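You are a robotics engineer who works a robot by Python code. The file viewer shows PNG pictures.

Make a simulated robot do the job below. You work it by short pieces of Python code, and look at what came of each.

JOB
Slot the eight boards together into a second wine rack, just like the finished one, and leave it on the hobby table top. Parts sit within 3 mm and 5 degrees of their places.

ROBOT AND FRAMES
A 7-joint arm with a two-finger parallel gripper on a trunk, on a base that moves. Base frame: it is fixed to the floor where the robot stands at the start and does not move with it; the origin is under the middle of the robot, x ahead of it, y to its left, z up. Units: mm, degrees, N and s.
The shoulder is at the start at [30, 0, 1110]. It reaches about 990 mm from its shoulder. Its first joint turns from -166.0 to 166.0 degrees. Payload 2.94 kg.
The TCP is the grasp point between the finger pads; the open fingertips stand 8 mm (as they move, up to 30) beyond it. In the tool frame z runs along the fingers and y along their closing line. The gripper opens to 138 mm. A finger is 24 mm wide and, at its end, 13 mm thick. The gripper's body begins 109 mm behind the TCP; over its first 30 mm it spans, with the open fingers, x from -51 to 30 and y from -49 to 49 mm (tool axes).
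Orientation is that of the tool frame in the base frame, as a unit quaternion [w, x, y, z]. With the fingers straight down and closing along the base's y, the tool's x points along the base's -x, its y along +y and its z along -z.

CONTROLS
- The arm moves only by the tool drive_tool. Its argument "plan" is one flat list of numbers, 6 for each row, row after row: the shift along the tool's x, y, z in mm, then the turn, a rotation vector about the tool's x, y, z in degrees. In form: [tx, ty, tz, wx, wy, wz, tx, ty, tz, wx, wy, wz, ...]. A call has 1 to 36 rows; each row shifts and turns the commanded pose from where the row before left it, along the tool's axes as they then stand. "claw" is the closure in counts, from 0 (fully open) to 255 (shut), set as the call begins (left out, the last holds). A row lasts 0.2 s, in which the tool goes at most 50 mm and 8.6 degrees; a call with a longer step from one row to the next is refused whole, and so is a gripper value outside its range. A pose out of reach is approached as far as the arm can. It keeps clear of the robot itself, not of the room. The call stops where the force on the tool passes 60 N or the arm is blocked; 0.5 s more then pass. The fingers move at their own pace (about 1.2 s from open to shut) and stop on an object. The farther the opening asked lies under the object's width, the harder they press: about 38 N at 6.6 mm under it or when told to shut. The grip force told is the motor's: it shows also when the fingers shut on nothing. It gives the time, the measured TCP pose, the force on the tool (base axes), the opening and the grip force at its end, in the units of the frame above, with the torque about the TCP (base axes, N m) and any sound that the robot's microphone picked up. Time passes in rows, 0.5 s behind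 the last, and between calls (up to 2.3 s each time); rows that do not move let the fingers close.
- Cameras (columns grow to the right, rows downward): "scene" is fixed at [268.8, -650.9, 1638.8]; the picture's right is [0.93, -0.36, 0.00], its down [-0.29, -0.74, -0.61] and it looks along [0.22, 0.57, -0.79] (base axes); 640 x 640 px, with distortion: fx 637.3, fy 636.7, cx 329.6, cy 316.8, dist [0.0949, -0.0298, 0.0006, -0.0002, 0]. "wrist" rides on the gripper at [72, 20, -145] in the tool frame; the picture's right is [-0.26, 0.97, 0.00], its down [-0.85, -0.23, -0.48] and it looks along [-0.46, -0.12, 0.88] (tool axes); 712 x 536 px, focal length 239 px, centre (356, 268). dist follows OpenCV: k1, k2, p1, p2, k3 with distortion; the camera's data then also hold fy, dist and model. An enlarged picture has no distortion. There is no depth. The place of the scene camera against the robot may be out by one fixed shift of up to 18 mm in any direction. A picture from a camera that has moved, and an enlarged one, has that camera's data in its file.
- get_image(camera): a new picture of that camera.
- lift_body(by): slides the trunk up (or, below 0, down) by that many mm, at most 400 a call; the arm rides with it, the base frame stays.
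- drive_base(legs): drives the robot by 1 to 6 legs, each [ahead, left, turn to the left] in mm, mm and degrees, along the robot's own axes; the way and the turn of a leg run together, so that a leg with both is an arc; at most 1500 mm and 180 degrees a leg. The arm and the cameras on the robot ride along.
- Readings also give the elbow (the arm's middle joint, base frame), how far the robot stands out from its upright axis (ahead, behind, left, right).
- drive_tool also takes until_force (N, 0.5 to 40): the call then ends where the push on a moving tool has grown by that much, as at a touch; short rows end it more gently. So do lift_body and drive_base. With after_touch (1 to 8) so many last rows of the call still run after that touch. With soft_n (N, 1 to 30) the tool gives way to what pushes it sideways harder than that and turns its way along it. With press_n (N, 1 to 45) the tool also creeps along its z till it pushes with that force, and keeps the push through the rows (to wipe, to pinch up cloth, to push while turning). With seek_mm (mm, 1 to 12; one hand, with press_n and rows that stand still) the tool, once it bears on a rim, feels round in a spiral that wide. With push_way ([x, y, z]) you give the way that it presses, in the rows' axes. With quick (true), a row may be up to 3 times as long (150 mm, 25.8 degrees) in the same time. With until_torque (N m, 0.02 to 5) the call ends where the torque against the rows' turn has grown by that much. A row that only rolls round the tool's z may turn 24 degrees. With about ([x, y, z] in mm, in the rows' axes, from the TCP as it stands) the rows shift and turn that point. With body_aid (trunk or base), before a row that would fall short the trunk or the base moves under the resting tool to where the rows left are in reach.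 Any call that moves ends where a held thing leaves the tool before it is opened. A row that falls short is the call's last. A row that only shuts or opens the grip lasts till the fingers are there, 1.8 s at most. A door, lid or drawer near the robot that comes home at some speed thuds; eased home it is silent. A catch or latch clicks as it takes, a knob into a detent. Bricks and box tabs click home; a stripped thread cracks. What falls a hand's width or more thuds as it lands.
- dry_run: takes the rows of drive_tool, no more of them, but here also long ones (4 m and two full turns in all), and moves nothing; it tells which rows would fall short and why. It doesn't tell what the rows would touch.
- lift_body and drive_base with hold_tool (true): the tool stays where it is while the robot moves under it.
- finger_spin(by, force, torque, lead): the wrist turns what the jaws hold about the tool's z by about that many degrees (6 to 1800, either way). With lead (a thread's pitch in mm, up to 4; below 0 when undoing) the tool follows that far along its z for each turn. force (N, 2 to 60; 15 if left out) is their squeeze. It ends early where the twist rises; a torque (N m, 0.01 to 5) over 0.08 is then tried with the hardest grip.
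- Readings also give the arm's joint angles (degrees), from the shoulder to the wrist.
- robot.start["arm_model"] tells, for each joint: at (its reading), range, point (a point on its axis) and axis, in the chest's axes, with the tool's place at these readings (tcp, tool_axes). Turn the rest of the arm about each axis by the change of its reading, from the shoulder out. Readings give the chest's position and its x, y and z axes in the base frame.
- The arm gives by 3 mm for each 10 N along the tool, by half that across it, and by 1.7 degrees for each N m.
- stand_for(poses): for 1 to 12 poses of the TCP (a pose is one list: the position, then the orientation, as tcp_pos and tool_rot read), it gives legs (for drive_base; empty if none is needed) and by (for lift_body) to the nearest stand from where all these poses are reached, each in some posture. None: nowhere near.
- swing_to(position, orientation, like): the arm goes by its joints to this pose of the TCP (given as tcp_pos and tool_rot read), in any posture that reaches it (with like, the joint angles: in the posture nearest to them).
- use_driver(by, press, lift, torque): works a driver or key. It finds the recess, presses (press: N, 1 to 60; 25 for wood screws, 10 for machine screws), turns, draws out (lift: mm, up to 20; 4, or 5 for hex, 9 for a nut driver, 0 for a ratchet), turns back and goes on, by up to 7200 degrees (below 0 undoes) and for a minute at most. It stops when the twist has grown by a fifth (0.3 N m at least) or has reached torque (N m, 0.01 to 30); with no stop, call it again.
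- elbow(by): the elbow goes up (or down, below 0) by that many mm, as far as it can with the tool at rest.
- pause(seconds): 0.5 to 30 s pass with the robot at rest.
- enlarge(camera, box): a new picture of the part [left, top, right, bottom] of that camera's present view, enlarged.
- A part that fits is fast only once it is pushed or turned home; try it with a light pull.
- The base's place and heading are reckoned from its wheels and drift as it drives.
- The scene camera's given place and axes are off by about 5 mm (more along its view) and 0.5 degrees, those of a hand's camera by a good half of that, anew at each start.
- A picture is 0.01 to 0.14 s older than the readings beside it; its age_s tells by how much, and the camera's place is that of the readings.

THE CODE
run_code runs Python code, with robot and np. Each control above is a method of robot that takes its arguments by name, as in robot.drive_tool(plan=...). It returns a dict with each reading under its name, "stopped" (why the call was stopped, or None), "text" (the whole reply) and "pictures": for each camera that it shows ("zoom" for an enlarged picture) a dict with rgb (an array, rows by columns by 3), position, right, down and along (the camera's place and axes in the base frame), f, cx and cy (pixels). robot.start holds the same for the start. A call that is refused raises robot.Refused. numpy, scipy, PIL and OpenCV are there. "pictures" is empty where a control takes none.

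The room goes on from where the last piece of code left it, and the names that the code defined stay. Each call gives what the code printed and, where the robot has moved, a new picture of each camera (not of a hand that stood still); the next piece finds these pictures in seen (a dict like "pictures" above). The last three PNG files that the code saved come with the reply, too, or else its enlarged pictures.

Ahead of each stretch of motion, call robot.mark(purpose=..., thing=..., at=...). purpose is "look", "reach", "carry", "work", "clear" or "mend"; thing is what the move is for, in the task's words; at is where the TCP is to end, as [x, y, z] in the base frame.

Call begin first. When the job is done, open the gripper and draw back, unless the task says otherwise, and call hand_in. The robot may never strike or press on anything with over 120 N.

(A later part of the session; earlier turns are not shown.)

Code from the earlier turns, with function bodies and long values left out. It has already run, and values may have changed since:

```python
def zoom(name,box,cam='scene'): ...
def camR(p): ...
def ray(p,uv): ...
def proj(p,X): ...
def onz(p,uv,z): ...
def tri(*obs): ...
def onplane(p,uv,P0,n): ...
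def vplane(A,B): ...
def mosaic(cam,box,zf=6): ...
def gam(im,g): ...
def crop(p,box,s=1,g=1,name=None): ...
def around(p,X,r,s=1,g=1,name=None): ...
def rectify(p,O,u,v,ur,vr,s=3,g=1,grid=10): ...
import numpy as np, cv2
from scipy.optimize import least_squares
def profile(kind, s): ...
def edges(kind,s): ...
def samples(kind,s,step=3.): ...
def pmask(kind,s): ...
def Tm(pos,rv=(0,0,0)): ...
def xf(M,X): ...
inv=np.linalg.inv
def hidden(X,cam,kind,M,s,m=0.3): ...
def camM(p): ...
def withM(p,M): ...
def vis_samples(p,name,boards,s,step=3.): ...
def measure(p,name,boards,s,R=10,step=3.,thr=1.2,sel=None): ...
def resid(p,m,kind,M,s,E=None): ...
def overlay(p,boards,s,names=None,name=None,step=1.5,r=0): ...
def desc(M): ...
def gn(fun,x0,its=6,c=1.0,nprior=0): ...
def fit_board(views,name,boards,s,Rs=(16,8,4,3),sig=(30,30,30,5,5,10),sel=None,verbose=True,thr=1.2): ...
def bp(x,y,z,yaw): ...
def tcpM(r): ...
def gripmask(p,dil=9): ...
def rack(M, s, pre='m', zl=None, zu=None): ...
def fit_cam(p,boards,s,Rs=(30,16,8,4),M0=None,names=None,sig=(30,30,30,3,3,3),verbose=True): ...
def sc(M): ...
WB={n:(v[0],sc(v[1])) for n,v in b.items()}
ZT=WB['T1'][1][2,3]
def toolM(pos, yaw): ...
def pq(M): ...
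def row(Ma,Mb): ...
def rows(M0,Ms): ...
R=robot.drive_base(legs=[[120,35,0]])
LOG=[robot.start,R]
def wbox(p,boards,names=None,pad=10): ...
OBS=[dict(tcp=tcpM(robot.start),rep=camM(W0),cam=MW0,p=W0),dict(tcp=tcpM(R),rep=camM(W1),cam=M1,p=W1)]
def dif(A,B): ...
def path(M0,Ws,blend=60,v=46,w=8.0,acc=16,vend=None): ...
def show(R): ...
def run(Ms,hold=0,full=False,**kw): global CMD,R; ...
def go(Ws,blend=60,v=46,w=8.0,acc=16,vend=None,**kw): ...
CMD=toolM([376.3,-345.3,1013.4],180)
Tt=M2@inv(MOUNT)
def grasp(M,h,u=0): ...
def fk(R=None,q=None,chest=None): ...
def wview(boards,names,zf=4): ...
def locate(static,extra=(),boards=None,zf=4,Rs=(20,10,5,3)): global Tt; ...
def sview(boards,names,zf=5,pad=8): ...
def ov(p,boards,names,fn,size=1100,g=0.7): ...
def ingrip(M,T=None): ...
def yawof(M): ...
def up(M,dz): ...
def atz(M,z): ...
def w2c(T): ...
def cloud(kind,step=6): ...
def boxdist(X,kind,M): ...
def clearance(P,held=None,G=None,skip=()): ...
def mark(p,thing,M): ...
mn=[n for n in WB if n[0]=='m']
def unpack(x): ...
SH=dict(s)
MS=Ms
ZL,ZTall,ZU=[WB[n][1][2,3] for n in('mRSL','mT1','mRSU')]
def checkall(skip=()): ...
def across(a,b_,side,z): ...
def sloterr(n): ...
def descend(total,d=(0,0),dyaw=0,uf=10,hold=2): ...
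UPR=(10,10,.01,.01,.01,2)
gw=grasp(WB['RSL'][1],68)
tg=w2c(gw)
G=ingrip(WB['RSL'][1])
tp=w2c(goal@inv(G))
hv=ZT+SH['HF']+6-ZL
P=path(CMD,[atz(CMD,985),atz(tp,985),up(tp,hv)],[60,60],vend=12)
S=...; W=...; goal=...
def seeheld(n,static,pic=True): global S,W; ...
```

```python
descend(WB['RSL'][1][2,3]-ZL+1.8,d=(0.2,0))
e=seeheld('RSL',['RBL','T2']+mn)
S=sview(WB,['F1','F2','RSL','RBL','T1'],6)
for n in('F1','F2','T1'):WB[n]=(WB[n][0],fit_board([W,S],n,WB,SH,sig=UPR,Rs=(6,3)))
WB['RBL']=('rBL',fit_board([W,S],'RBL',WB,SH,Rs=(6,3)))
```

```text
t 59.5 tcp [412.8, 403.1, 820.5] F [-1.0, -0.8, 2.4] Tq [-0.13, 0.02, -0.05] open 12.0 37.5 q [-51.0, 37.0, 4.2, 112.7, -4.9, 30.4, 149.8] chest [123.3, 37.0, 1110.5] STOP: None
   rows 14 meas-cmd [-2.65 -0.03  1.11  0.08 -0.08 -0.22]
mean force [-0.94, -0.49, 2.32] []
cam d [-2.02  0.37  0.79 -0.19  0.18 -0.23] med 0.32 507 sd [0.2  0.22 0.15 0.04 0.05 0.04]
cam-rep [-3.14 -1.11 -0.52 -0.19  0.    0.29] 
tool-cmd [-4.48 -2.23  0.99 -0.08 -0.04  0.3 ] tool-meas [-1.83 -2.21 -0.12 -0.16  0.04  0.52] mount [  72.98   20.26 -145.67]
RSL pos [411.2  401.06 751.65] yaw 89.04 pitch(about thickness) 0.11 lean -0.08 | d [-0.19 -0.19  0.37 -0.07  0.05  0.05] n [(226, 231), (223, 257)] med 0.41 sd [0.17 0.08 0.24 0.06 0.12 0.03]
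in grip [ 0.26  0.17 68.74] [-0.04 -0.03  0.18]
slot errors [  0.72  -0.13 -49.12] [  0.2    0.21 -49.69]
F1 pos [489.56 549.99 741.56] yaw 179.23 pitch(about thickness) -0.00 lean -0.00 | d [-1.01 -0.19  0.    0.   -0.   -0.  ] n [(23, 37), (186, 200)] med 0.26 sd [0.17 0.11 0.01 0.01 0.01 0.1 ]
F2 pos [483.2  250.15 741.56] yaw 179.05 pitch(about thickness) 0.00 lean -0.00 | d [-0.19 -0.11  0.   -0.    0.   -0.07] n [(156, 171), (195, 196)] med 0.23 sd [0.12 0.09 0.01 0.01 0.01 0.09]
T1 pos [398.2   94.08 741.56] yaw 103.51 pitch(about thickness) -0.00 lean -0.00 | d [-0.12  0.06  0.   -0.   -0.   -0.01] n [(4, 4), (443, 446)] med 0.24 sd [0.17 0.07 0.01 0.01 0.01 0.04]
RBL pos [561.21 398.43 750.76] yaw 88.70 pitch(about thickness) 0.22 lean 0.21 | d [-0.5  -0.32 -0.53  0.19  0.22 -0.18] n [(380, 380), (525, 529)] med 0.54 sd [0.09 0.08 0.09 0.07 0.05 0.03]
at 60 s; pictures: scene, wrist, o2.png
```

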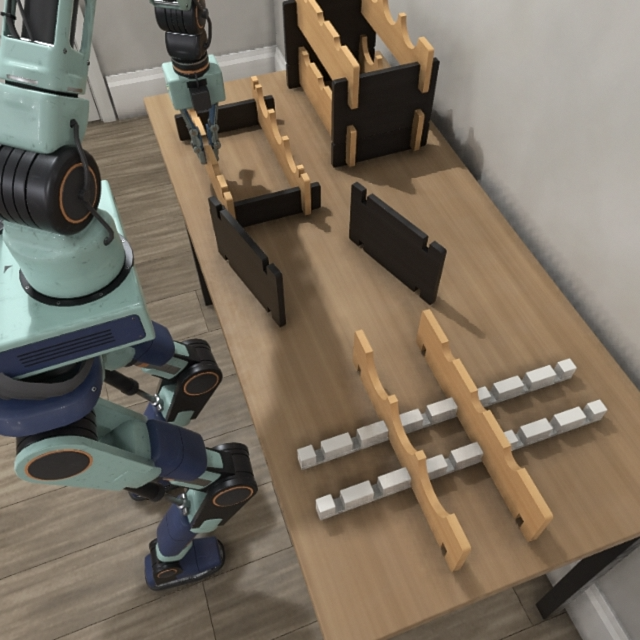

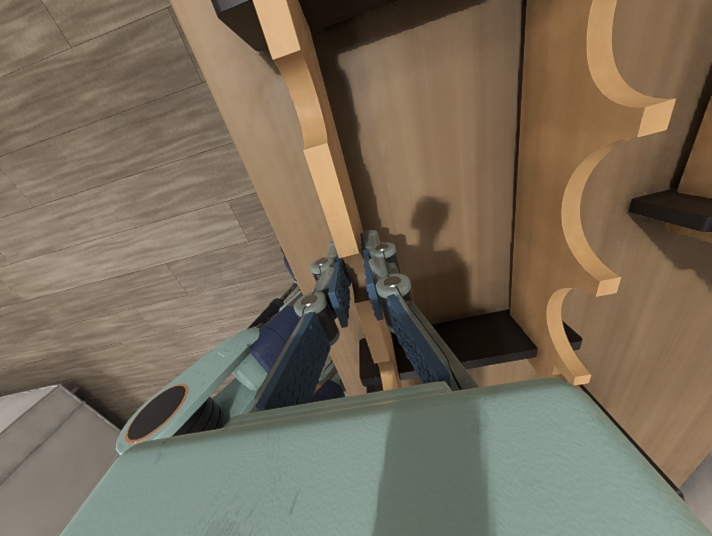

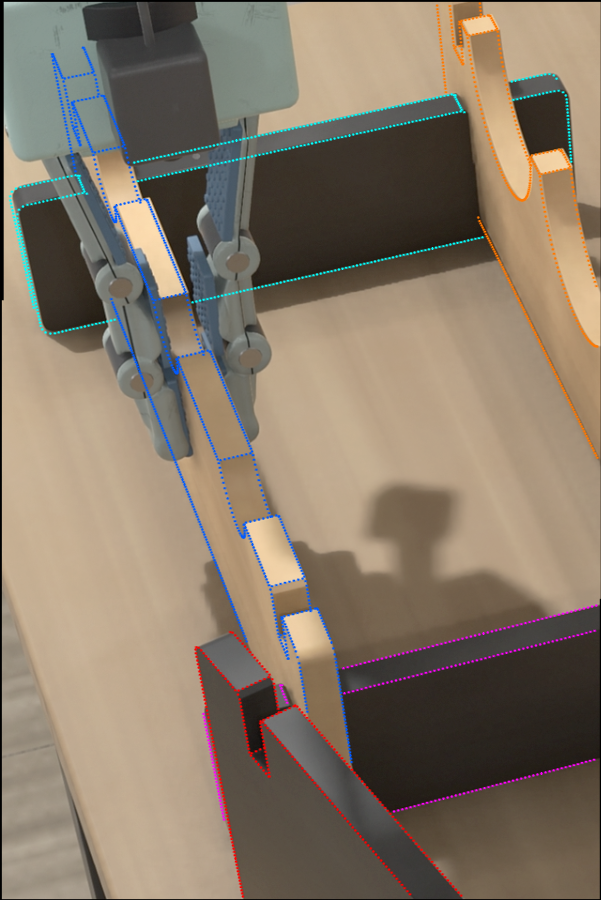

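```python
mark('clear','lower rail with small scallops',up(CMD,120))
run([],hold=1,claw=196)
OFF=np.array([-3.3,-1.8,-0.2]);OFFY=0.25
gw=grasp(WB['T1'][1],128);tg=w2c(gw)
P=path(CMD,[atz(CMD,950),atz(tg,950),atz(tg,925)],[70,30])
print(robot.dry_run(plan=rows(CMD,P+[tg]))['text'])
if clearance(P)>3:
    mark('reach','first tall dark end board',tg);run(P)
    W=locate(['T1','T2'],['F2','RSL','RBL']);print('grasp error',dif(Tt,gw))
    S=checkall()
    fit_board([W,S],'T1',WB,SH,sig=UPR,Rs=(6,3))
```

```text
t 60.7 tcp [412.9, 403.1, 820.7] F [0.1, 0.5, 1.1] Tq [0.01, 0.02, -0.03] open 30.9 0.0 q [-51.0, 37.0, 4.2, 112.7, -4.9, 30.5, 149.8] chest [123.5, 37.2, 1110.5] STOP: None
   rows 1 meas-cmd [-2.55 -0.03  1.31  0.    0.   -0.22]
would fall short: row 9, 13 (row 9: the arm would meet the robot's body; short by 34.0 mm and 2.0 degrees; the last pose is in reach with the trunk moved by -50.0 mm; with body_aid the robot looks for a place from which the rows are in reach)
clearance {'RSL': (7.7, 2), 'T1': (17.6, 11)} of 12
t 62.9 tcp [404.5, 210.6, 951.9] F [-0.1, 0.0, -0.1] Tq [0.04, 0.02, -0.01] open 30.9 0.0 q [-34.2, 3.0, 0.3, 136.4, 0.0, 40.5, 116.4] chest [123.6, 37.3, 1110.5] STOP: None
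   rows 12 meas-cmd [  3.   114.72  26.9    0.18  -0.14  -5.15]
cam d [-0.97 -0.16  1.38 -0.06  0.22 -0.18] med 0.19 852 sd [0.27 0.43 0.22 0.07 0.05 0.03]
cam-rep [-2.02 -1.39 -1.29 -0.08 -0.1   0.26] 
tool-cmd [  2.02 113.44  27.01  -0.06  -0.11  -4.9 ] tool-meas [-0.97 -1.29  0.11 -0.24  0.05  0.24] mount [  74.1    20.45 -146.55]
grasp error [  5.32 115.24  82.45  -0.06  -0.1   -5.15]
T1 edges found 419/446; T2 edges found 438/459; F1 edges found 151/172; F2 edges found 189/197; RBU edges found 569/604; RSL edges found 145/182; RSU edges found 489/515; RBL edges found 435/531; 
T1 pos [398.17  94.19 741.56] yaw 103.49 pitch(about thickness) -0.00 lean -0.00 | d [ 0.12  0.    0.   -0.   -0.   -0.03] n [(426, 433), (443, 446)] med 0.22 sd [0.16 0.07 0.01 0.01 0.01 0.04]
at 63 s; pictures: scene, wrist, o2.png
```

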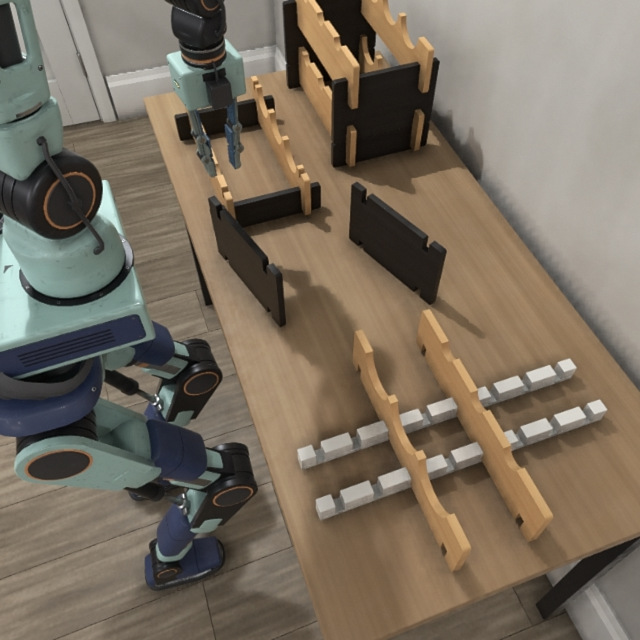

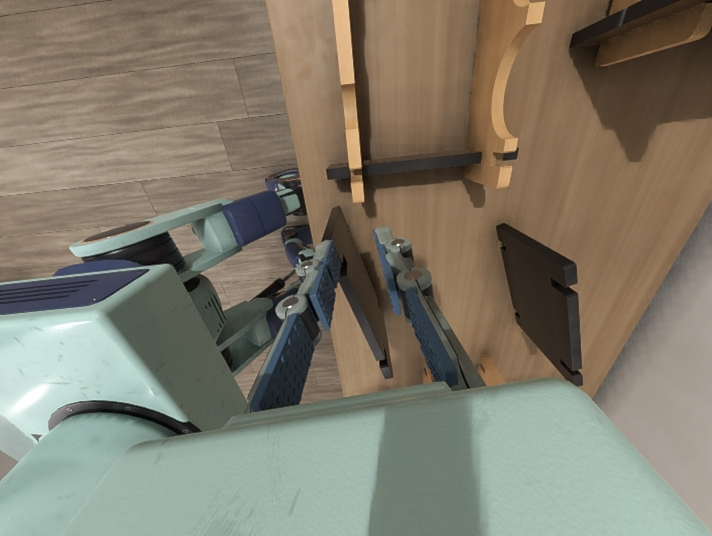

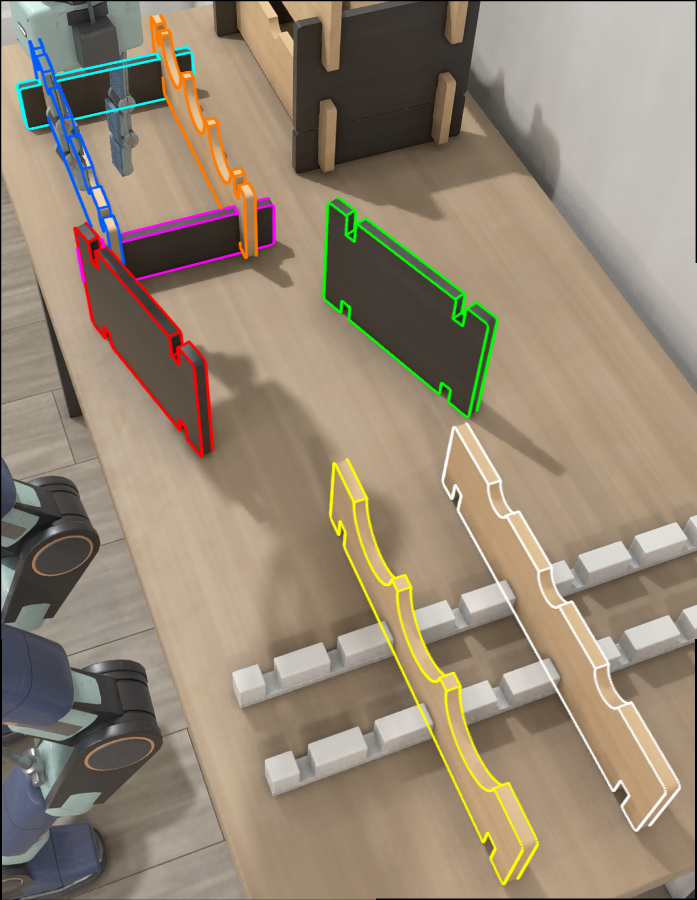

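```python
print(R['text'])
for i,M in enumerate(P):print(i+1,M[:3,3],round(yawof(M),2))
Pold=P;cur=toolM(np.array(R['tcp_pos'])+[2,0.3,0],yawof(tcpM(R)))
for dz in(50,70,90,110):
    route=path(cur,[up(cur,dz)])+[up(M,dz) for M in path(cur,[atz(tg,950),tg],40)]
    r2=[up(M,dz) for M in [cur,atz(tg,950),tg,atz(tg,1010),toolM([492,552,1010],179),toolM([492,552,930],179),toolM([492,552,1010],179),toolM([656,42,1000],109),toolM([656,42,870],109),toolM([486,252,1010],179),toolM([627,-306,1050],89),toolM([627,-306,815],89),toolM([627,-306,1050],89),toolM([414,403,1050],89),toolM([414,403,960],89)]]
    print(dz,robot.dry_run(plan=rows(cur,route))['text'],'|',robot.dry_run(plan=rows(cur,r2))['text'])
S=sview(WB,['F1','F2','RSL','RBL'],6)
for n in('F1','F2'):WB[n]=(WB[n][0],fit_board([W,S],n,WB,SH,sig=UPR,Rs=(6,3)))
for n in('RSL','RBL'):WB[n]=(WB[n][0],fit_board([W,S],n,WB,SH,Rs=(8,4,3)))
ov(W,WB,None,'o1.png',1000)
```

```text
t: 62.9
tcp_pos: [404.5, 210.6, 951.9]
tool_rot: [0.0, 0.655, 0.755, 0.002]
wrist_force: [-0.1, 0.0, -0.1]
wrist_torque: [0.04, 0.02, -0.01]
opening: 30.9
finger_force: 0.0
joint angles: [-34.2, 3.0, 0.3, 136.4, 0.0, 40.5, 116.4]
elbow: [197.4, 63.3, 1470.1]
out of reach, approached as far as the arm can: row 8 (row 8: the arm would meet the robot's body; short by 9.0 mm and 0.0 degrees)
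joints allow a turn about the tool's z of: [50.0, -290.0]
trunk travel left (down, up): [-330.0, 123.0]
robot x, y, heading: [120.8, 35.3, 0.2]
stands out: [337.0, 283.0, 283.0, 283.0]
chest position: [123.6, 37.3, 1110.5]
chest axes: [[1.0, 0.0, -0.0001], [0.0, 1.0, -0.0001], [0.0001, 0.0001, 1.0]]
1 [415.45 403.13 828.93] 88.92
2 [415.45 403.13 854.38] 88.92
3 [415.4  402.05 895.68] 88.97
4 [414.5  382.12 935.56] 89.9
5 [412.57 339.58 949.76] 91.89
6 [410.49 293.91 950.  ] 94.02
7 [408.42 248.24 950.  ] 96.15
8 [406.34 202.56 950.  ] 98.28
9 [404.27 156.89 950.  ] 100.41
10 [402.4  115.63 949.17] 102.34
11 [401.54  96.78 934.46] 103.22
12 [401.5   95.88 925.  ] 103.26
50 every row is in reach | every row is in reach
70 every row is in reach | every row is in reach
90 every row is in reach | every row is in reach
110 every row is in reach | every row is in reach
F1 pos [489.64 550.29 741.56] yaw 179.03 pitch(about thickness) 0.00 lean -0.00 | d [-0.07 -0.3   0.   -0.    0.   -0.21] n [(168, 187)] med 0.22 sd [0.17 0.18 0.01 0.01 0.01 0.15]
F2 pos [483.56 250.37 741.56] yaw 178.96 pitch(about thickness) 0.00 lean -0.00 | d [-0.36 -0.23 -0.   -0.    0.   -0.09] n [(205, 207), (179, 179)] med 0.35 sd [0.17 0.07 0.01 0.01 0.01 0.06]
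RSL pos [411.81 401.71 750.89] yaw 88.80 pitch(about thickness) 0.14 lean 0.04 | d [ 0.66 -0.59 -0.75  0.12  0.03 -0.24] n [(157, 159), (163, 181)] med 0.26 sd [0.66 0.29 1.   0.2  0.44 0.06]
RBL pos [561.67 399.1  751.22] yaw 88.75 pitch(about thickness) -0.02 lean -0.04 | d [ 0.69 -0.45  0.46 -0.25 -0.25  0.05] n [(271, 272), (519, 521)] med 0.20 sd [0.12 0.1  0.15 0.08 0.07 0.03]
at 63 s; pictures: scene, wrist, o1.png
```

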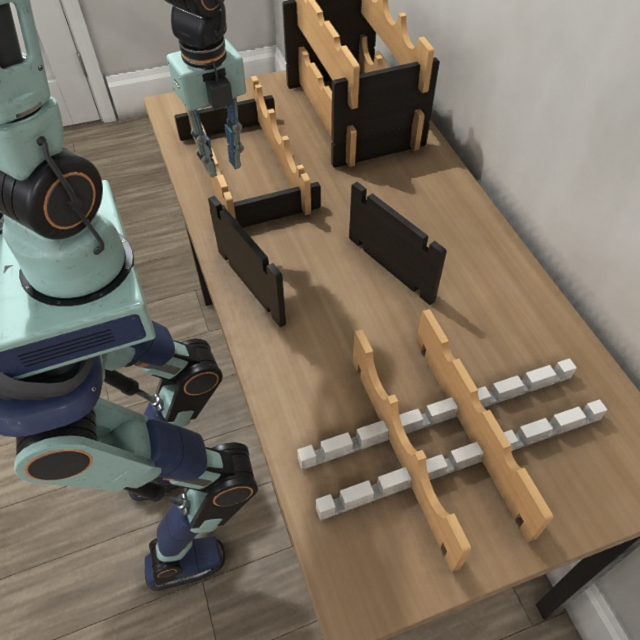

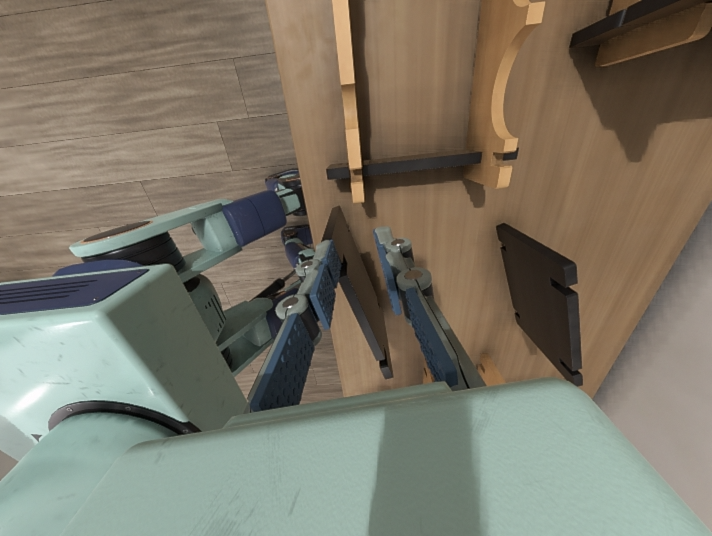

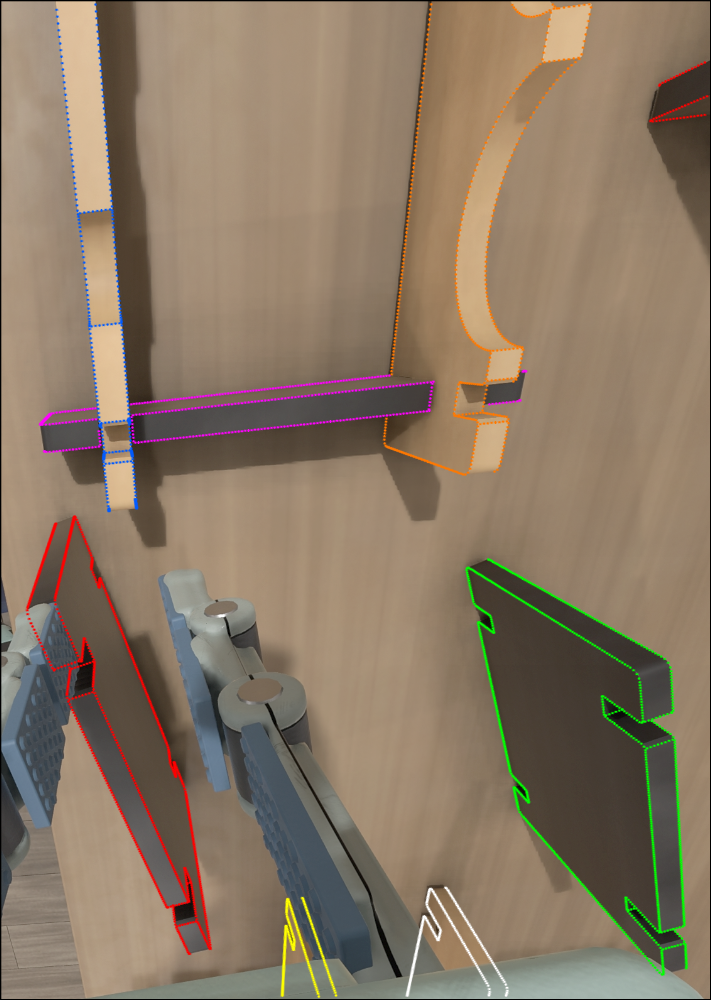

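```python
ww=withM(robot.get_image(camera='wrist')['pictures']['wrist'],camM(W));ss=withM(robot.get_image(camera='scene')['pictures']['scene'],MS)
print('chest top corner',tri((ww,(160,268)),(ss,(106,183))))
o_,d_=ray(ww,(160,268));X=tri((ww,(160,268)),(ss,(106,183)))[0]
print('chest lower corner',onplane(ww,(181,277),X,[1,0,0]),'knee',tri((ww,(283,176)),(ss,(200,345))))
print(onz(ss,(152,335),X[2]))
```

```text
chest top corner (array([226.88, 216.46, 930.03]), [np.float64(15.640128598083777), np.float64(15.640128598083818)])
chest lower corner [226.88 186.42 894.34] knee (array([258.1 , 214.47, 473.43]), [np.float64(33.29506900268772), np.float64(33.295069002687775)])
[217.48 -94.   930.03]
at 63 s; pictures: none, as the robot has not moved
```

```python
mark('reach','first tall dark end board',tg)
R=robot.lift_body(by=-80,hold_tool=True);LOG.append(R);print(R['text'])
CMD=tcpM(R);CMD[:3,3]+=[1.8,0.3,0]
def ok(P,held=None,G=None,m=3):
    t=robot.dry_run(plan=rows(CMD,P))['text'];print(len(P),t)
    return clearance(P,held,G)>m and t.startswith('every row')
P=path(CMD,[atz(tg,940),atz(tg,922)],25)
if ok(P+path(P[-1],[tg])):
    run(P)
    W=locate(['T1','T2','F2','RSL','RBL']);print('grasp error',dif(Tt,gw))
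    S=checkall()
```

```text
t: 63.3
tcp_pos: [404.7, 210.8, 951.9]
tool_rot: [0.001, 0.656, 0.755, 0.001]
wrist_force: [0.0, 0.1, 0.4]
wrist_torque: [-0.02, -0.02, 0.01]
opening: 30.9
finger_force: 0.1
joint angles: [-34.3, 3.1, 0.3, 136.3, -0.1, 40.6, 116.7]
elbow: [197.4, 63.3, 1470.1]
out of reach, approached as far as the arm can: row 1
trunk travel left (down, up): [-330.0, 124.0]
robot x, y, heading: [120.8, 35.2, 0.2]
stands out: [337.0, 283.0, 283.0, 283.0]
chest position: [123.5, 37.2, 1110.5]
chest axes: [[1.0, 0.0, 0.0], [0.0, 1.0, 0.0], [0.0, 0.0, 1.0]]
10 would fall short: row 8, 9 (row 8: joint 4 at its end (1 is at the shoulder); short by 18.0 mm and 0.0 degrees; the last pose is in reach with the trunk moved by -50.0 mm; with body_aid the robot looks for a place from which the rows are in reach)
clearance {'T1': (8.3, 7)} of 10
at 63 s; pictures: scene, wrist
```

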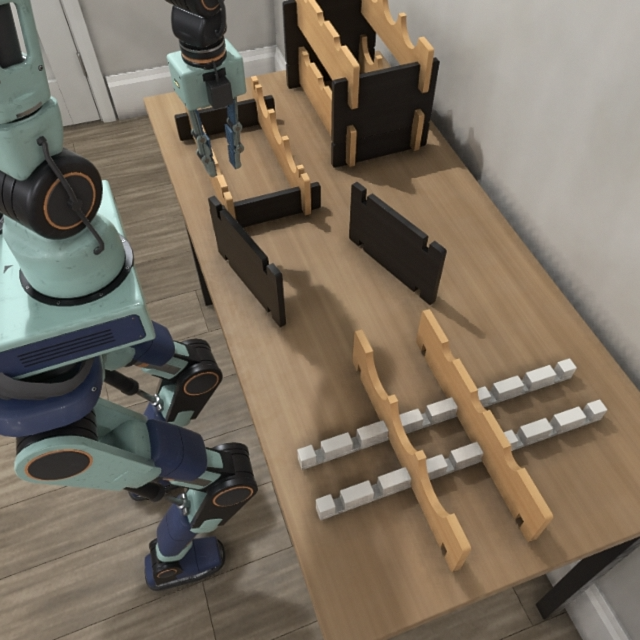

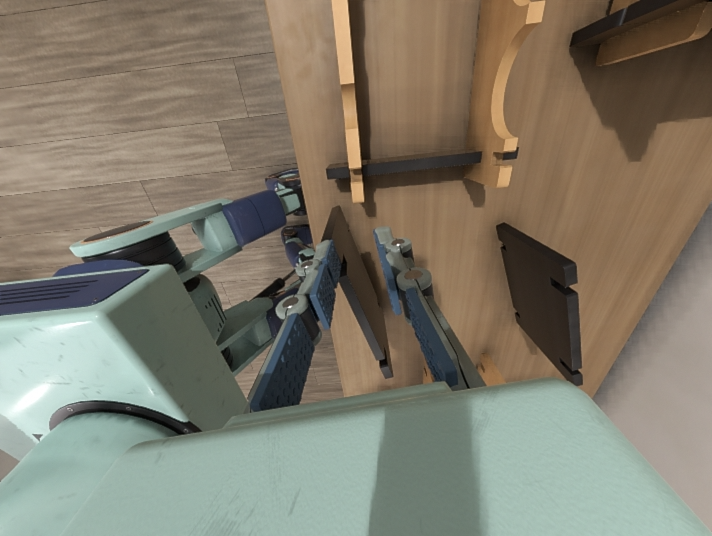

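```python
def dr(Ms):return robot.dry_run(plan=rows(CMD,Ms))['text'][:230]
def lin(A,B,n):
    d=np.array(row(A,B));return [A@Tm(d[:3]*t,d[3:]*t) for t in np.linspace(0,1,n+1)[1:]]
print('fine line',dr(lin(CMD,atz(tg,950),30)))
print('fine line to 925',dr(lin(CMD,atz(tg,925),30)))
print('up',dr(lin(CMD,up(CMD,90),30)))
print('path',dr(path(CMD,[atz(tg,940),atz(tg,930)],25)))
print('down',dr([atz(tg,930)]+lin(atz(tg,930),tg,20)))
print('orig',dr(Pold[7:]))
def ik(M,q0,chest,fix=None):
    f=lambda q:np.r_[dif(fk(q=q,chest=chest),M)*[1,1,1,5,5,5],(q[2]-q0[2])*.1]
    return least_squares(f,q0).x
q0=np.array(R['joint angles'])
for ch in([123.5,37.2,1110.5],[123.5,37.2,1055],[63.5,37.2,1110.5],[53.5,50,1110.5]):
    print(ch)
    for M in [atz(tg,950),atz(tg,920),tg,toolM([470,110,990],120),toolM([492,552,1000],179),toolM([627,-306,1030],89),toolM([627,-306,815],89),toolM([486,252,1000],179),toolM([414,403,1040],89)]:print('  ',M[:3,3],ik(M,q0,ch))
```

```text
fine line every row is in reach
fine line to 925 every row is in reach
up every row is in reach
path every row is in reach
down would fall short: row 10, 11, 12, 13, 14, 15, 16, 17, 18, 19, 20, 21 (row 10: joint 4 at its end (1 is at the shoulder); short by 4.0 mm and 0.0 degrees; the last pose is in reach with the trunk moved by -50.0 mm; with body_aid th
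orig every row is in reach
[123.5, 37.2, 1110.5]
   [401.5   95.88 950.  ] [-13.01  -4.21   0.3  145.1    0.04  39.12  90.03]
   [401.5   95.88 920.  ] [-13.02   0.85   0.3  146.94  -0.01  32.21  90.07]
   [401.5   95.88 869.76] [-13.03  10.75   0.3  148.81  -0.16  20.45  90.22]
   [470. 110. 990.] [-12.66   1.11   0.3  130.68  -0.01  48.22  72.97]
   [ 492.  552. 1000.] [-56.51  43.55   0.3   64.49  -0.22  71.97  57.8 ]
   [ 627. -306. 1030.] [36.12 36.54  0.3  71.75 -0.19 71.72 55.19]
   [ 627. -306.  815.] [36.13 52.58  0.3  80.71 -0.33 46.71 55.29]
   [ 486.  252. 1000.] [-32.6   10.27   0.3  117.35  -0.07  52.38  33.94]
   [ 414.  403. 1040.] [-54.28  14.89   0.3  103.72  -0.09  61.39 145.62]
[123.5, 37.2, 1055]
   [401.5   95.88 950.  ] [-12.98 -11.67   0.3  140.43   0.08  51.25  89.97]
   [401.5   95.88 920.  ] [-13.    -7.95   0.3  143.14   0.06  44.81  90.  ]
   [401.5   95.88 869.76] [-13.02  -0.09   0.3  146.66   0.    33.44  90.06]
   [470. 110. 990.] [-12.65  -4.     0.3  125.64   0.03  58.37  72.94]
   [ 492.  552. 1000.] [-56.52  41.85   0.3   58.35  -0.21  79.8   57.79]
   [ 627. -306. 1030.] [36.11 34.97  0.3  65.24 -0.18 79.79 55.18]
   [ 627. -306.  815.] [36.12 47.2   0.3  80.6  -0.28 52.2  55.26]
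   [ 486.  252. 1000.] [-32.59   6.09   0.3  112.48  -0.04  61.44  33.91]
   [ 414.  403. 1040.] [-54.28  12.06   0.3   97.99  -0.07  69.95 145.6 ]
[63.5, 37.2, 1110.5]
   [401.5   95.88 950.  ] [-10.5    4.33   0.3  135.38  -0.03  40.3   87.57]
   [401.5   95.88 920.  ] [-10.5    8.59   0.3  136.97  -0.08  34.44  87.61]
   [401.5   95.88 869.76] [-10.51  16.72   0.3  138.57  -0.21  24.72  87.73]
   [470. 110. 990.] [-10.67   9.47   0.3  120.37  -0.06  50.17  71.02]
   [ 492.  552. 1000.] [-52.13  51.06   0.3   50.76  -0.24  78.19  53.37]
   [ 627. -306. 1030.] [32.89 46.38  0.3  54.43 -0.22 79.19 58.36]
   [ 627. -306.  815.] [32.91 59.98  0.3  65.25 -0.32 54.77 58.43]
   [ 486.  252. 1000.] [-28.44  17.45   0.3  107.35  -0.11  55.21  29.8 ]
   [ 414.  403. 1040.] [-48.53  20.38   0.3   95.86  -0.12  63.77 139.87]
[53.5, 50, 1110.5]
   [401.5   95.88 950.  ] [ -7.92   5.39   0.3  134.05  -0.04  40.57  85.  ]
   [401.5   95.88 920.  ] [ -7.93   9.56   0.3  135.62  -0.09  34.83  85.04]
   [401.5   95.88 869.76] [ -7.94  17.5    0.3  137.18  -0.21  25.32  85.16]
   [470. 110. 990.] [ -8.55  10.53   0.3  118.96  -0.07  50.52  68.9 ]
   [ 492.  552. 1000.] [-50.73  50.13   0.3   52.47  -0.24  77.4   51.98]
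   [ 627. -306. 1030.] [33.35 50.16  0.3  47.51 -0.24 82.33 57.88]
   [ 627. -306.  815.] [33.37 62.73  0.3  59.57 -0.32 57.71 57.94]
   [ 486.  252. 1000.] [-26.4   17.86   0.3  106.75  -0.11  55.39  27.76]
   [ 414.  403. 1040.] [-46.64  19.96   0.3   96.47  -0.12  63.57 137.98]
at 63 s; pictures: scene, wrist
```

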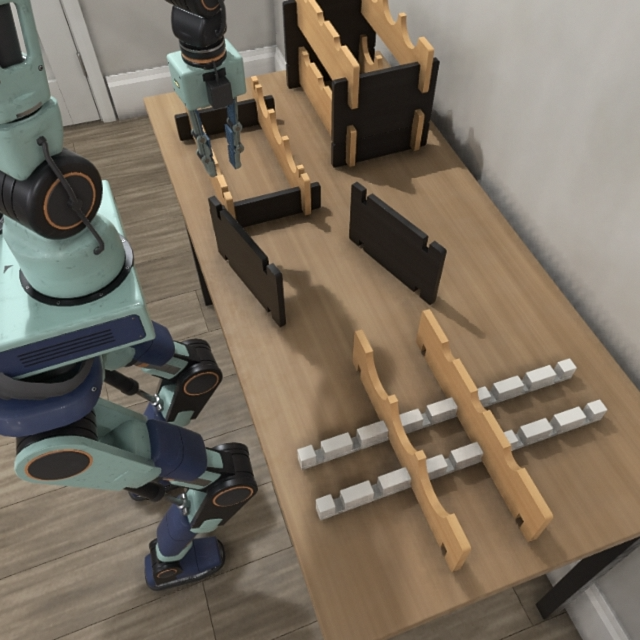

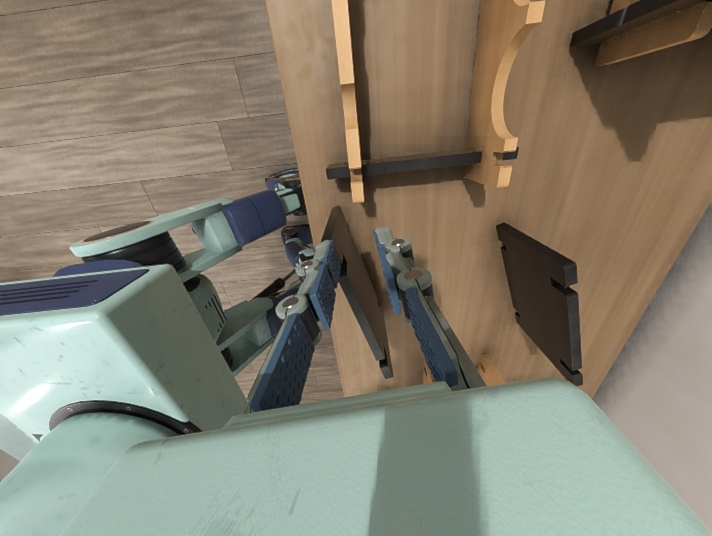

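```python
R=robot.drive_base(legs=[[-60,0,0]]);LOG.append(R);print(R['text'])
CMD=tcpM(R);CMD[:3,3]+=[1.8,0.3,0]
W=locate(['T1','T2','F2','RSL','RBL'],Rs=(30,16,8,3))
S=checkall();ov(W,WB,None,'o1.png',800)
```

```text
t: 64.5
tcp_pos: [342.2, 211.0, 952.1]
tool_rot: [0.001, 0.656, 0.755, 0.0]
wrist_force: [0.1, -0.4, 0.4]
wrist_torque: [0.03, 0.02, -0.02]
opening: 30.9
finger_force: 0.0
joint angles: [-34.3, 3.0, 0.3, 136.3, -0.2, 40.6, 116.7]
elbow: [132.4, 65.1, 1465.2]
trunk travel left (down, up): [-330.0, 123.0]
robot x, y, heading: [58.8, 37.9, -0.1]
stands out: [336.0, 283.0, 283.0, 283.0]
chest position: [59.7, 36.6, 1109.5]
chest axes: [[1.0, 0.0006, 0.0002], [-0.0006, 1.0, 0.0], [-0.0002, 0.0, 1.0]]
cam d [ 1.43 -1.26  0.37 -0.2   0.14 -0.18] med 0.23 1221 sd [0.2  0.23 0.2  0.03 0.04 0.03]
cam-rep [ 0.54 -0.25 -0.92 -0.2  -0.01  0.22] 
tool-cmd [-1.81 -1.88  0.16 -0.13 -0.02  0.26] tool-meas [-0.01 -1.58  0.16 -0.13 -0.02  0.26] mount [  72.64   18.45 -146.39]
T1 edges found 415/446; T2 edges found 432/459; F1 edges found 200/217; F2 edges found 174/180; RBU edges found 572/604; RSL edges found 211/293; RSU edges found 489/515; RBL edges found 492/521;
at 64 s; pictures: scene, wrist, o2.png, o1.png
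```

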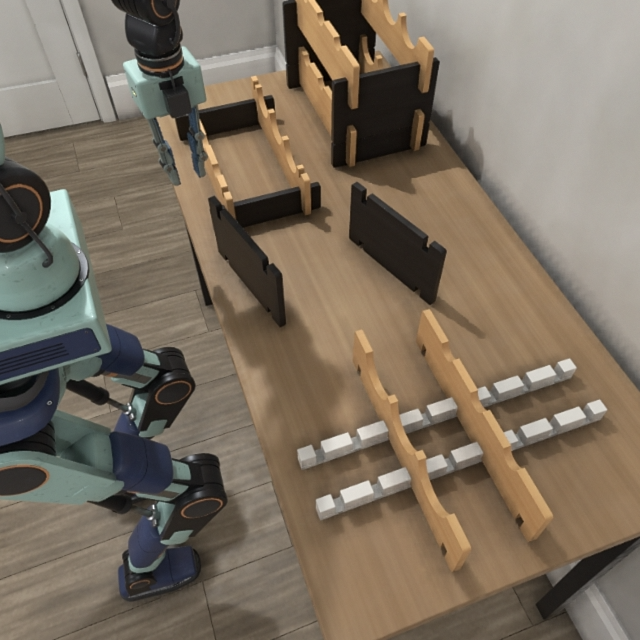

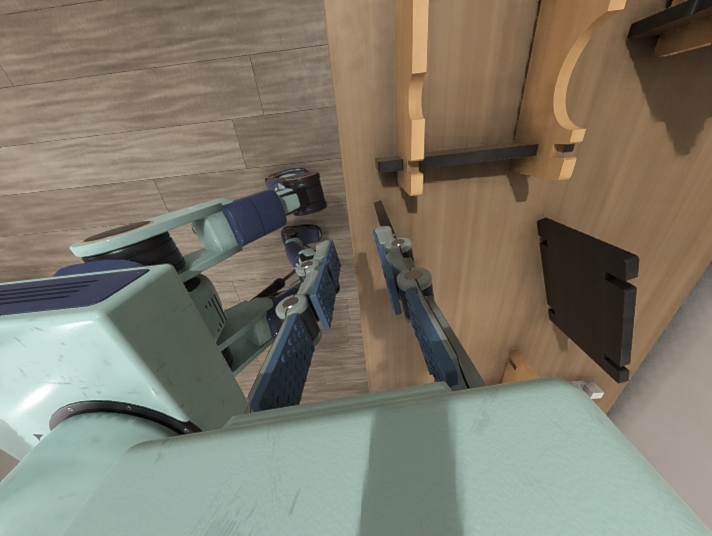

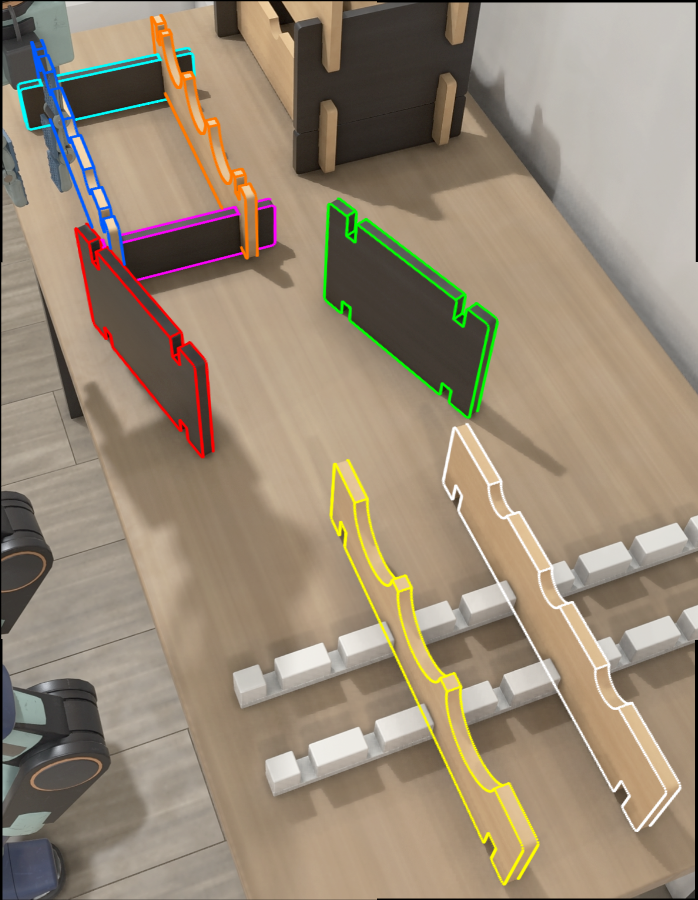

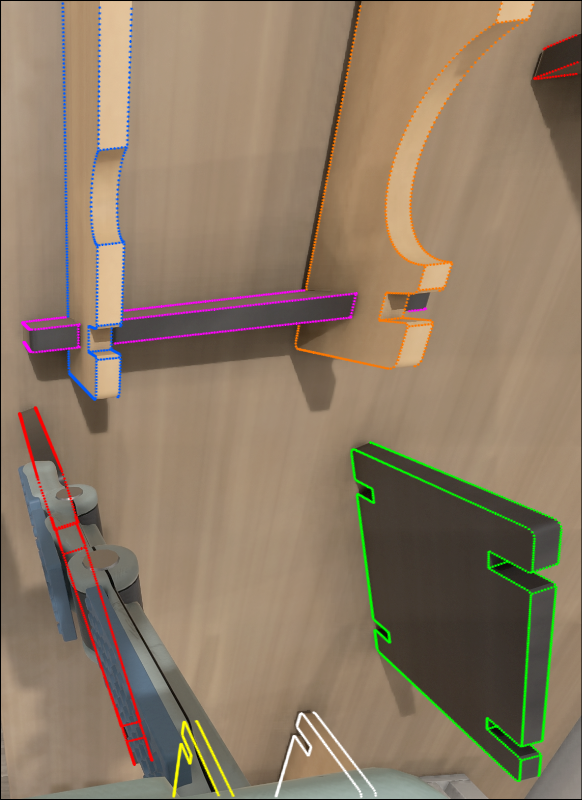

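```python
OFF=np.array([-1.8,-1.9,0.1]);OFFY=0.26
gw=grasp(WB['T1'][1],128);tg=w2c(gw)
P=path(CMD,[atz(tg,938),atz(tg,920)],25)
if ok(P+path(P[-1],[tg])):
    run(P)
    W=locate(['T1','T2','F2','RSL','RBL']);print('grasp error',dif(Tt,gw))
    ov(W,WB,None,'o1.png',800)
```

```text
10 every row is in reach
clearance {'T1': (9.7, 7)} of 10
t 66.1 tcp [399.3, 93.9, 919.3] F [-0.3, 0.9, -0.5] Tq [0.0, 0.03, 0.01] open 30.9 0.1 q [-19.6, 8.7, -9.5, 136.8, 2.3, 34.7, 85.3] chest [59.6, 36.5, 1109.5] STOP: None
   rows 6 meas-cmd [-0.7  -2.08 -0.7  -0.16 -0.02 -0.27]
cam d [ 0.93 -0.08 -0.23 -0.02  0.09 -0.23] med 0.28 1248 sd [0.14 0.15 0.12 0.03 0.03 0.02]
cam-rep [-0.06 -0.86  0.17 -0.02  0.03  0.24] 
tool-cmd [-1.65 -3.73  0.16 -0.2   0.01 -0.02] tool-meas [-0.95 -1.65  0.86 -0.04  0.03  0.25] mount [  73.06   18.23 -146.11]
grasp error [ 0.15 -1.83 50.61 -0.2   0.01 -0.28]
at 66 s; pictures: scene, wrist, o1.png
```

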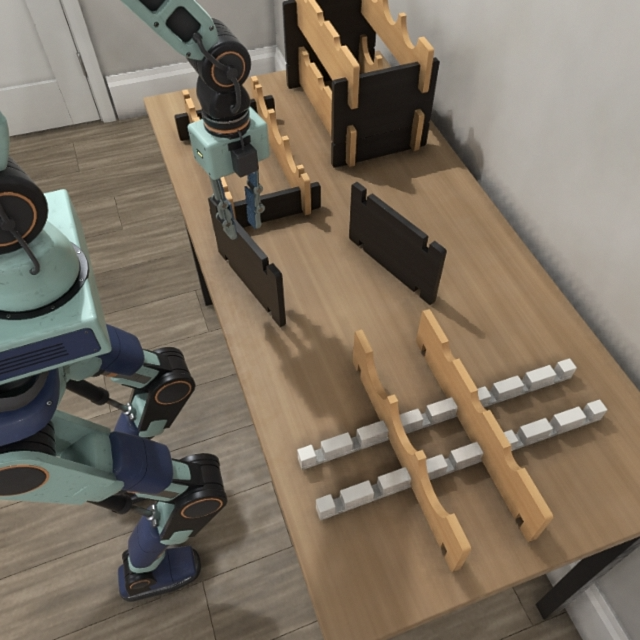

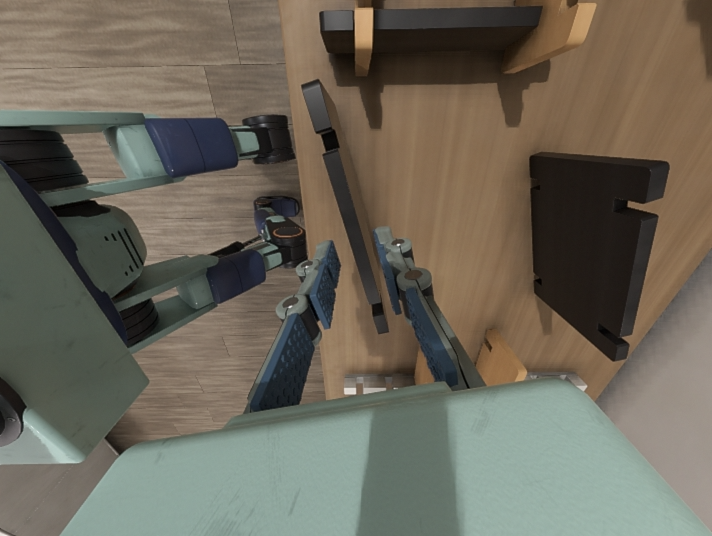

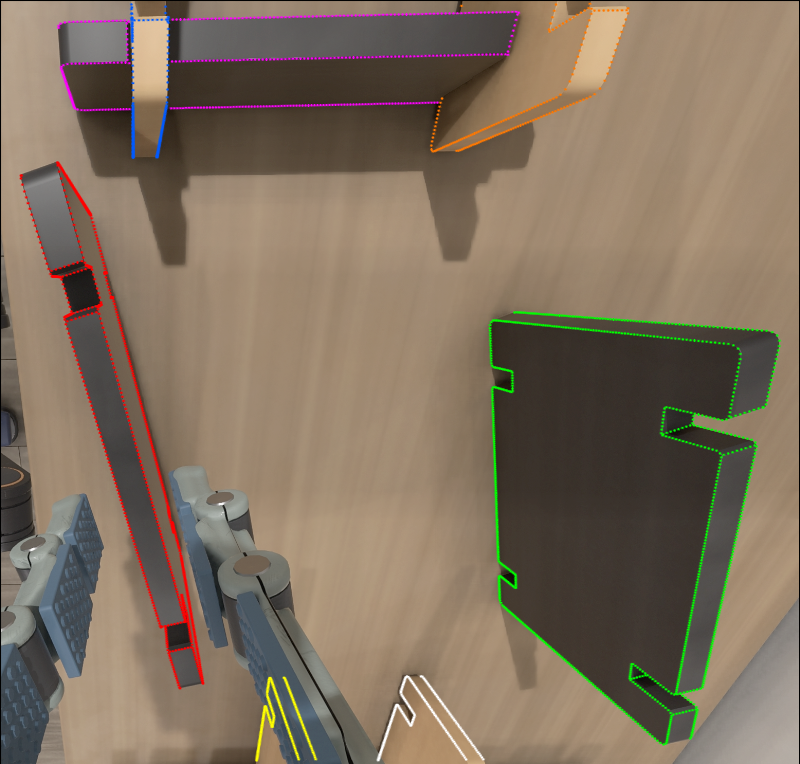

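```python
go([Tm([0,1,0])@tg],v=30)
assert np.linalg.norm(np.array(R['tcp_pos'])-CMD[:3,3])<5
run([],hold=1,claw=255)
W=locate(['T2','F2','RSL','RBL','RBU','RSU'],['T1']);S=sview(WB,['T1','F1','F2','RSL','RBL'],6)
WB['T1']=('tall',fit_board([W,S],'T1',WB,SH,Rs=(8,4,3)));G=ingrip(WB['T1'][1])
for n in('RSL','RBL'):
    M=WB[n][1];WB[n]=(WB[n][0],bp(M[0,3],M[1,3],751.3,yawof(M)));WB[n]=(WB[n][0],fit_board([withM(o['p'],o['cam']) for o in OBS[-4:-1]]+[S],n,WB,SH,sig=(10,10,.1,2,.01,2),Rs=(6,3)))
ov(W,WB,None,'o1.png',800);ov(S,WB,['T1','F1','F2','RSL','RBL'],'o2.png',900)
```

```text
t 67.4 tcp [400.3, 96.1, 869.8] F [0.2, -0.2, 0.2] Tq [-0.02, 0.0, 0.06] open 30.9 0.1 q [-18.6, 17.0, -8.1, 138.3, 5.2, 24.9, 83.2] chest [59.7, 36.6, 1109.5] STOP: None
   rows 4 meas-cmd [ 0.3  -0.88  0.34 -0.16 -0.02 -0.27]
t 68.1 tcp [400.3, 96.2, 869.8] F [0.7, -0.1, 0.5] Tq [-0.04, 0.0, 0.04] open 11.9 38.5 q [-18.5, 17.0, -8.0, 138.4, 5.1, 24.9, 82.7] chest [59.6, 36.6, 1109.5] STOP: None
   rows 1 meas-cmd [ 0.3  -0.78  0.34 -0.14 -0.18  0.24]
cam d [ 0.03 -0.07 -0.2  -0.21  0.18 -0.1 ] med 0.33 710 sd [0.2  0.23 0.15 0.03 0.04 0.03]
cam-rep [-0.96 -0.85  0.14 -0.21 -0.11  0.17] 
tool-cmd [-1.72 -2.02 -0.43 -0.27 -0.16  0.51] tool-meas [-2.02 -1.24 -0.77 -0.13  0.02  0.28] mount [  73.74   18.15 -144.39]
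T1 pos [398.2   94.06 741.53] yaw 103.50 pitch(about thickness) 0.01 lean 0.21 | d [-0.02  0.01 -0.03  0.21  0.01 -0.01] n [(322, 345), (351, 366)] med 0.19 sd [0.19 0.07 0.16 0.04 0.09 0.02]
in grip [ -0.18  -0.49 127.5 ] [0.3  0.29 0.26]
RSL pos [411.73 401.91 751.29] yaw 88.82 pitch(about thickness) -0.00 lean 0.07 | d [ 0.19  0.09 -0.01  0.07 -0.    0.02] n [(157, 159), (225, 225), (100, 100), (200, 213)] med 0.25 sd [0.08 0.12 0.09 0.08 0.01 0.02]
RBL pos [561.65 399.04 751.28] yaw 88.74 pitch(about thickness) -0.00 lean -0.05 | d [-0.06  0.03 -0.02 -0.05 -0.   -0.01] n [(272, 272), (249, 249), (95, 95), (516, 521)] med 0.19 sd [0.05 0.08 0.07 0.06 0.01 0.02]
at 68 s; pictures: scene, wrist, o1.png, o2.png
```

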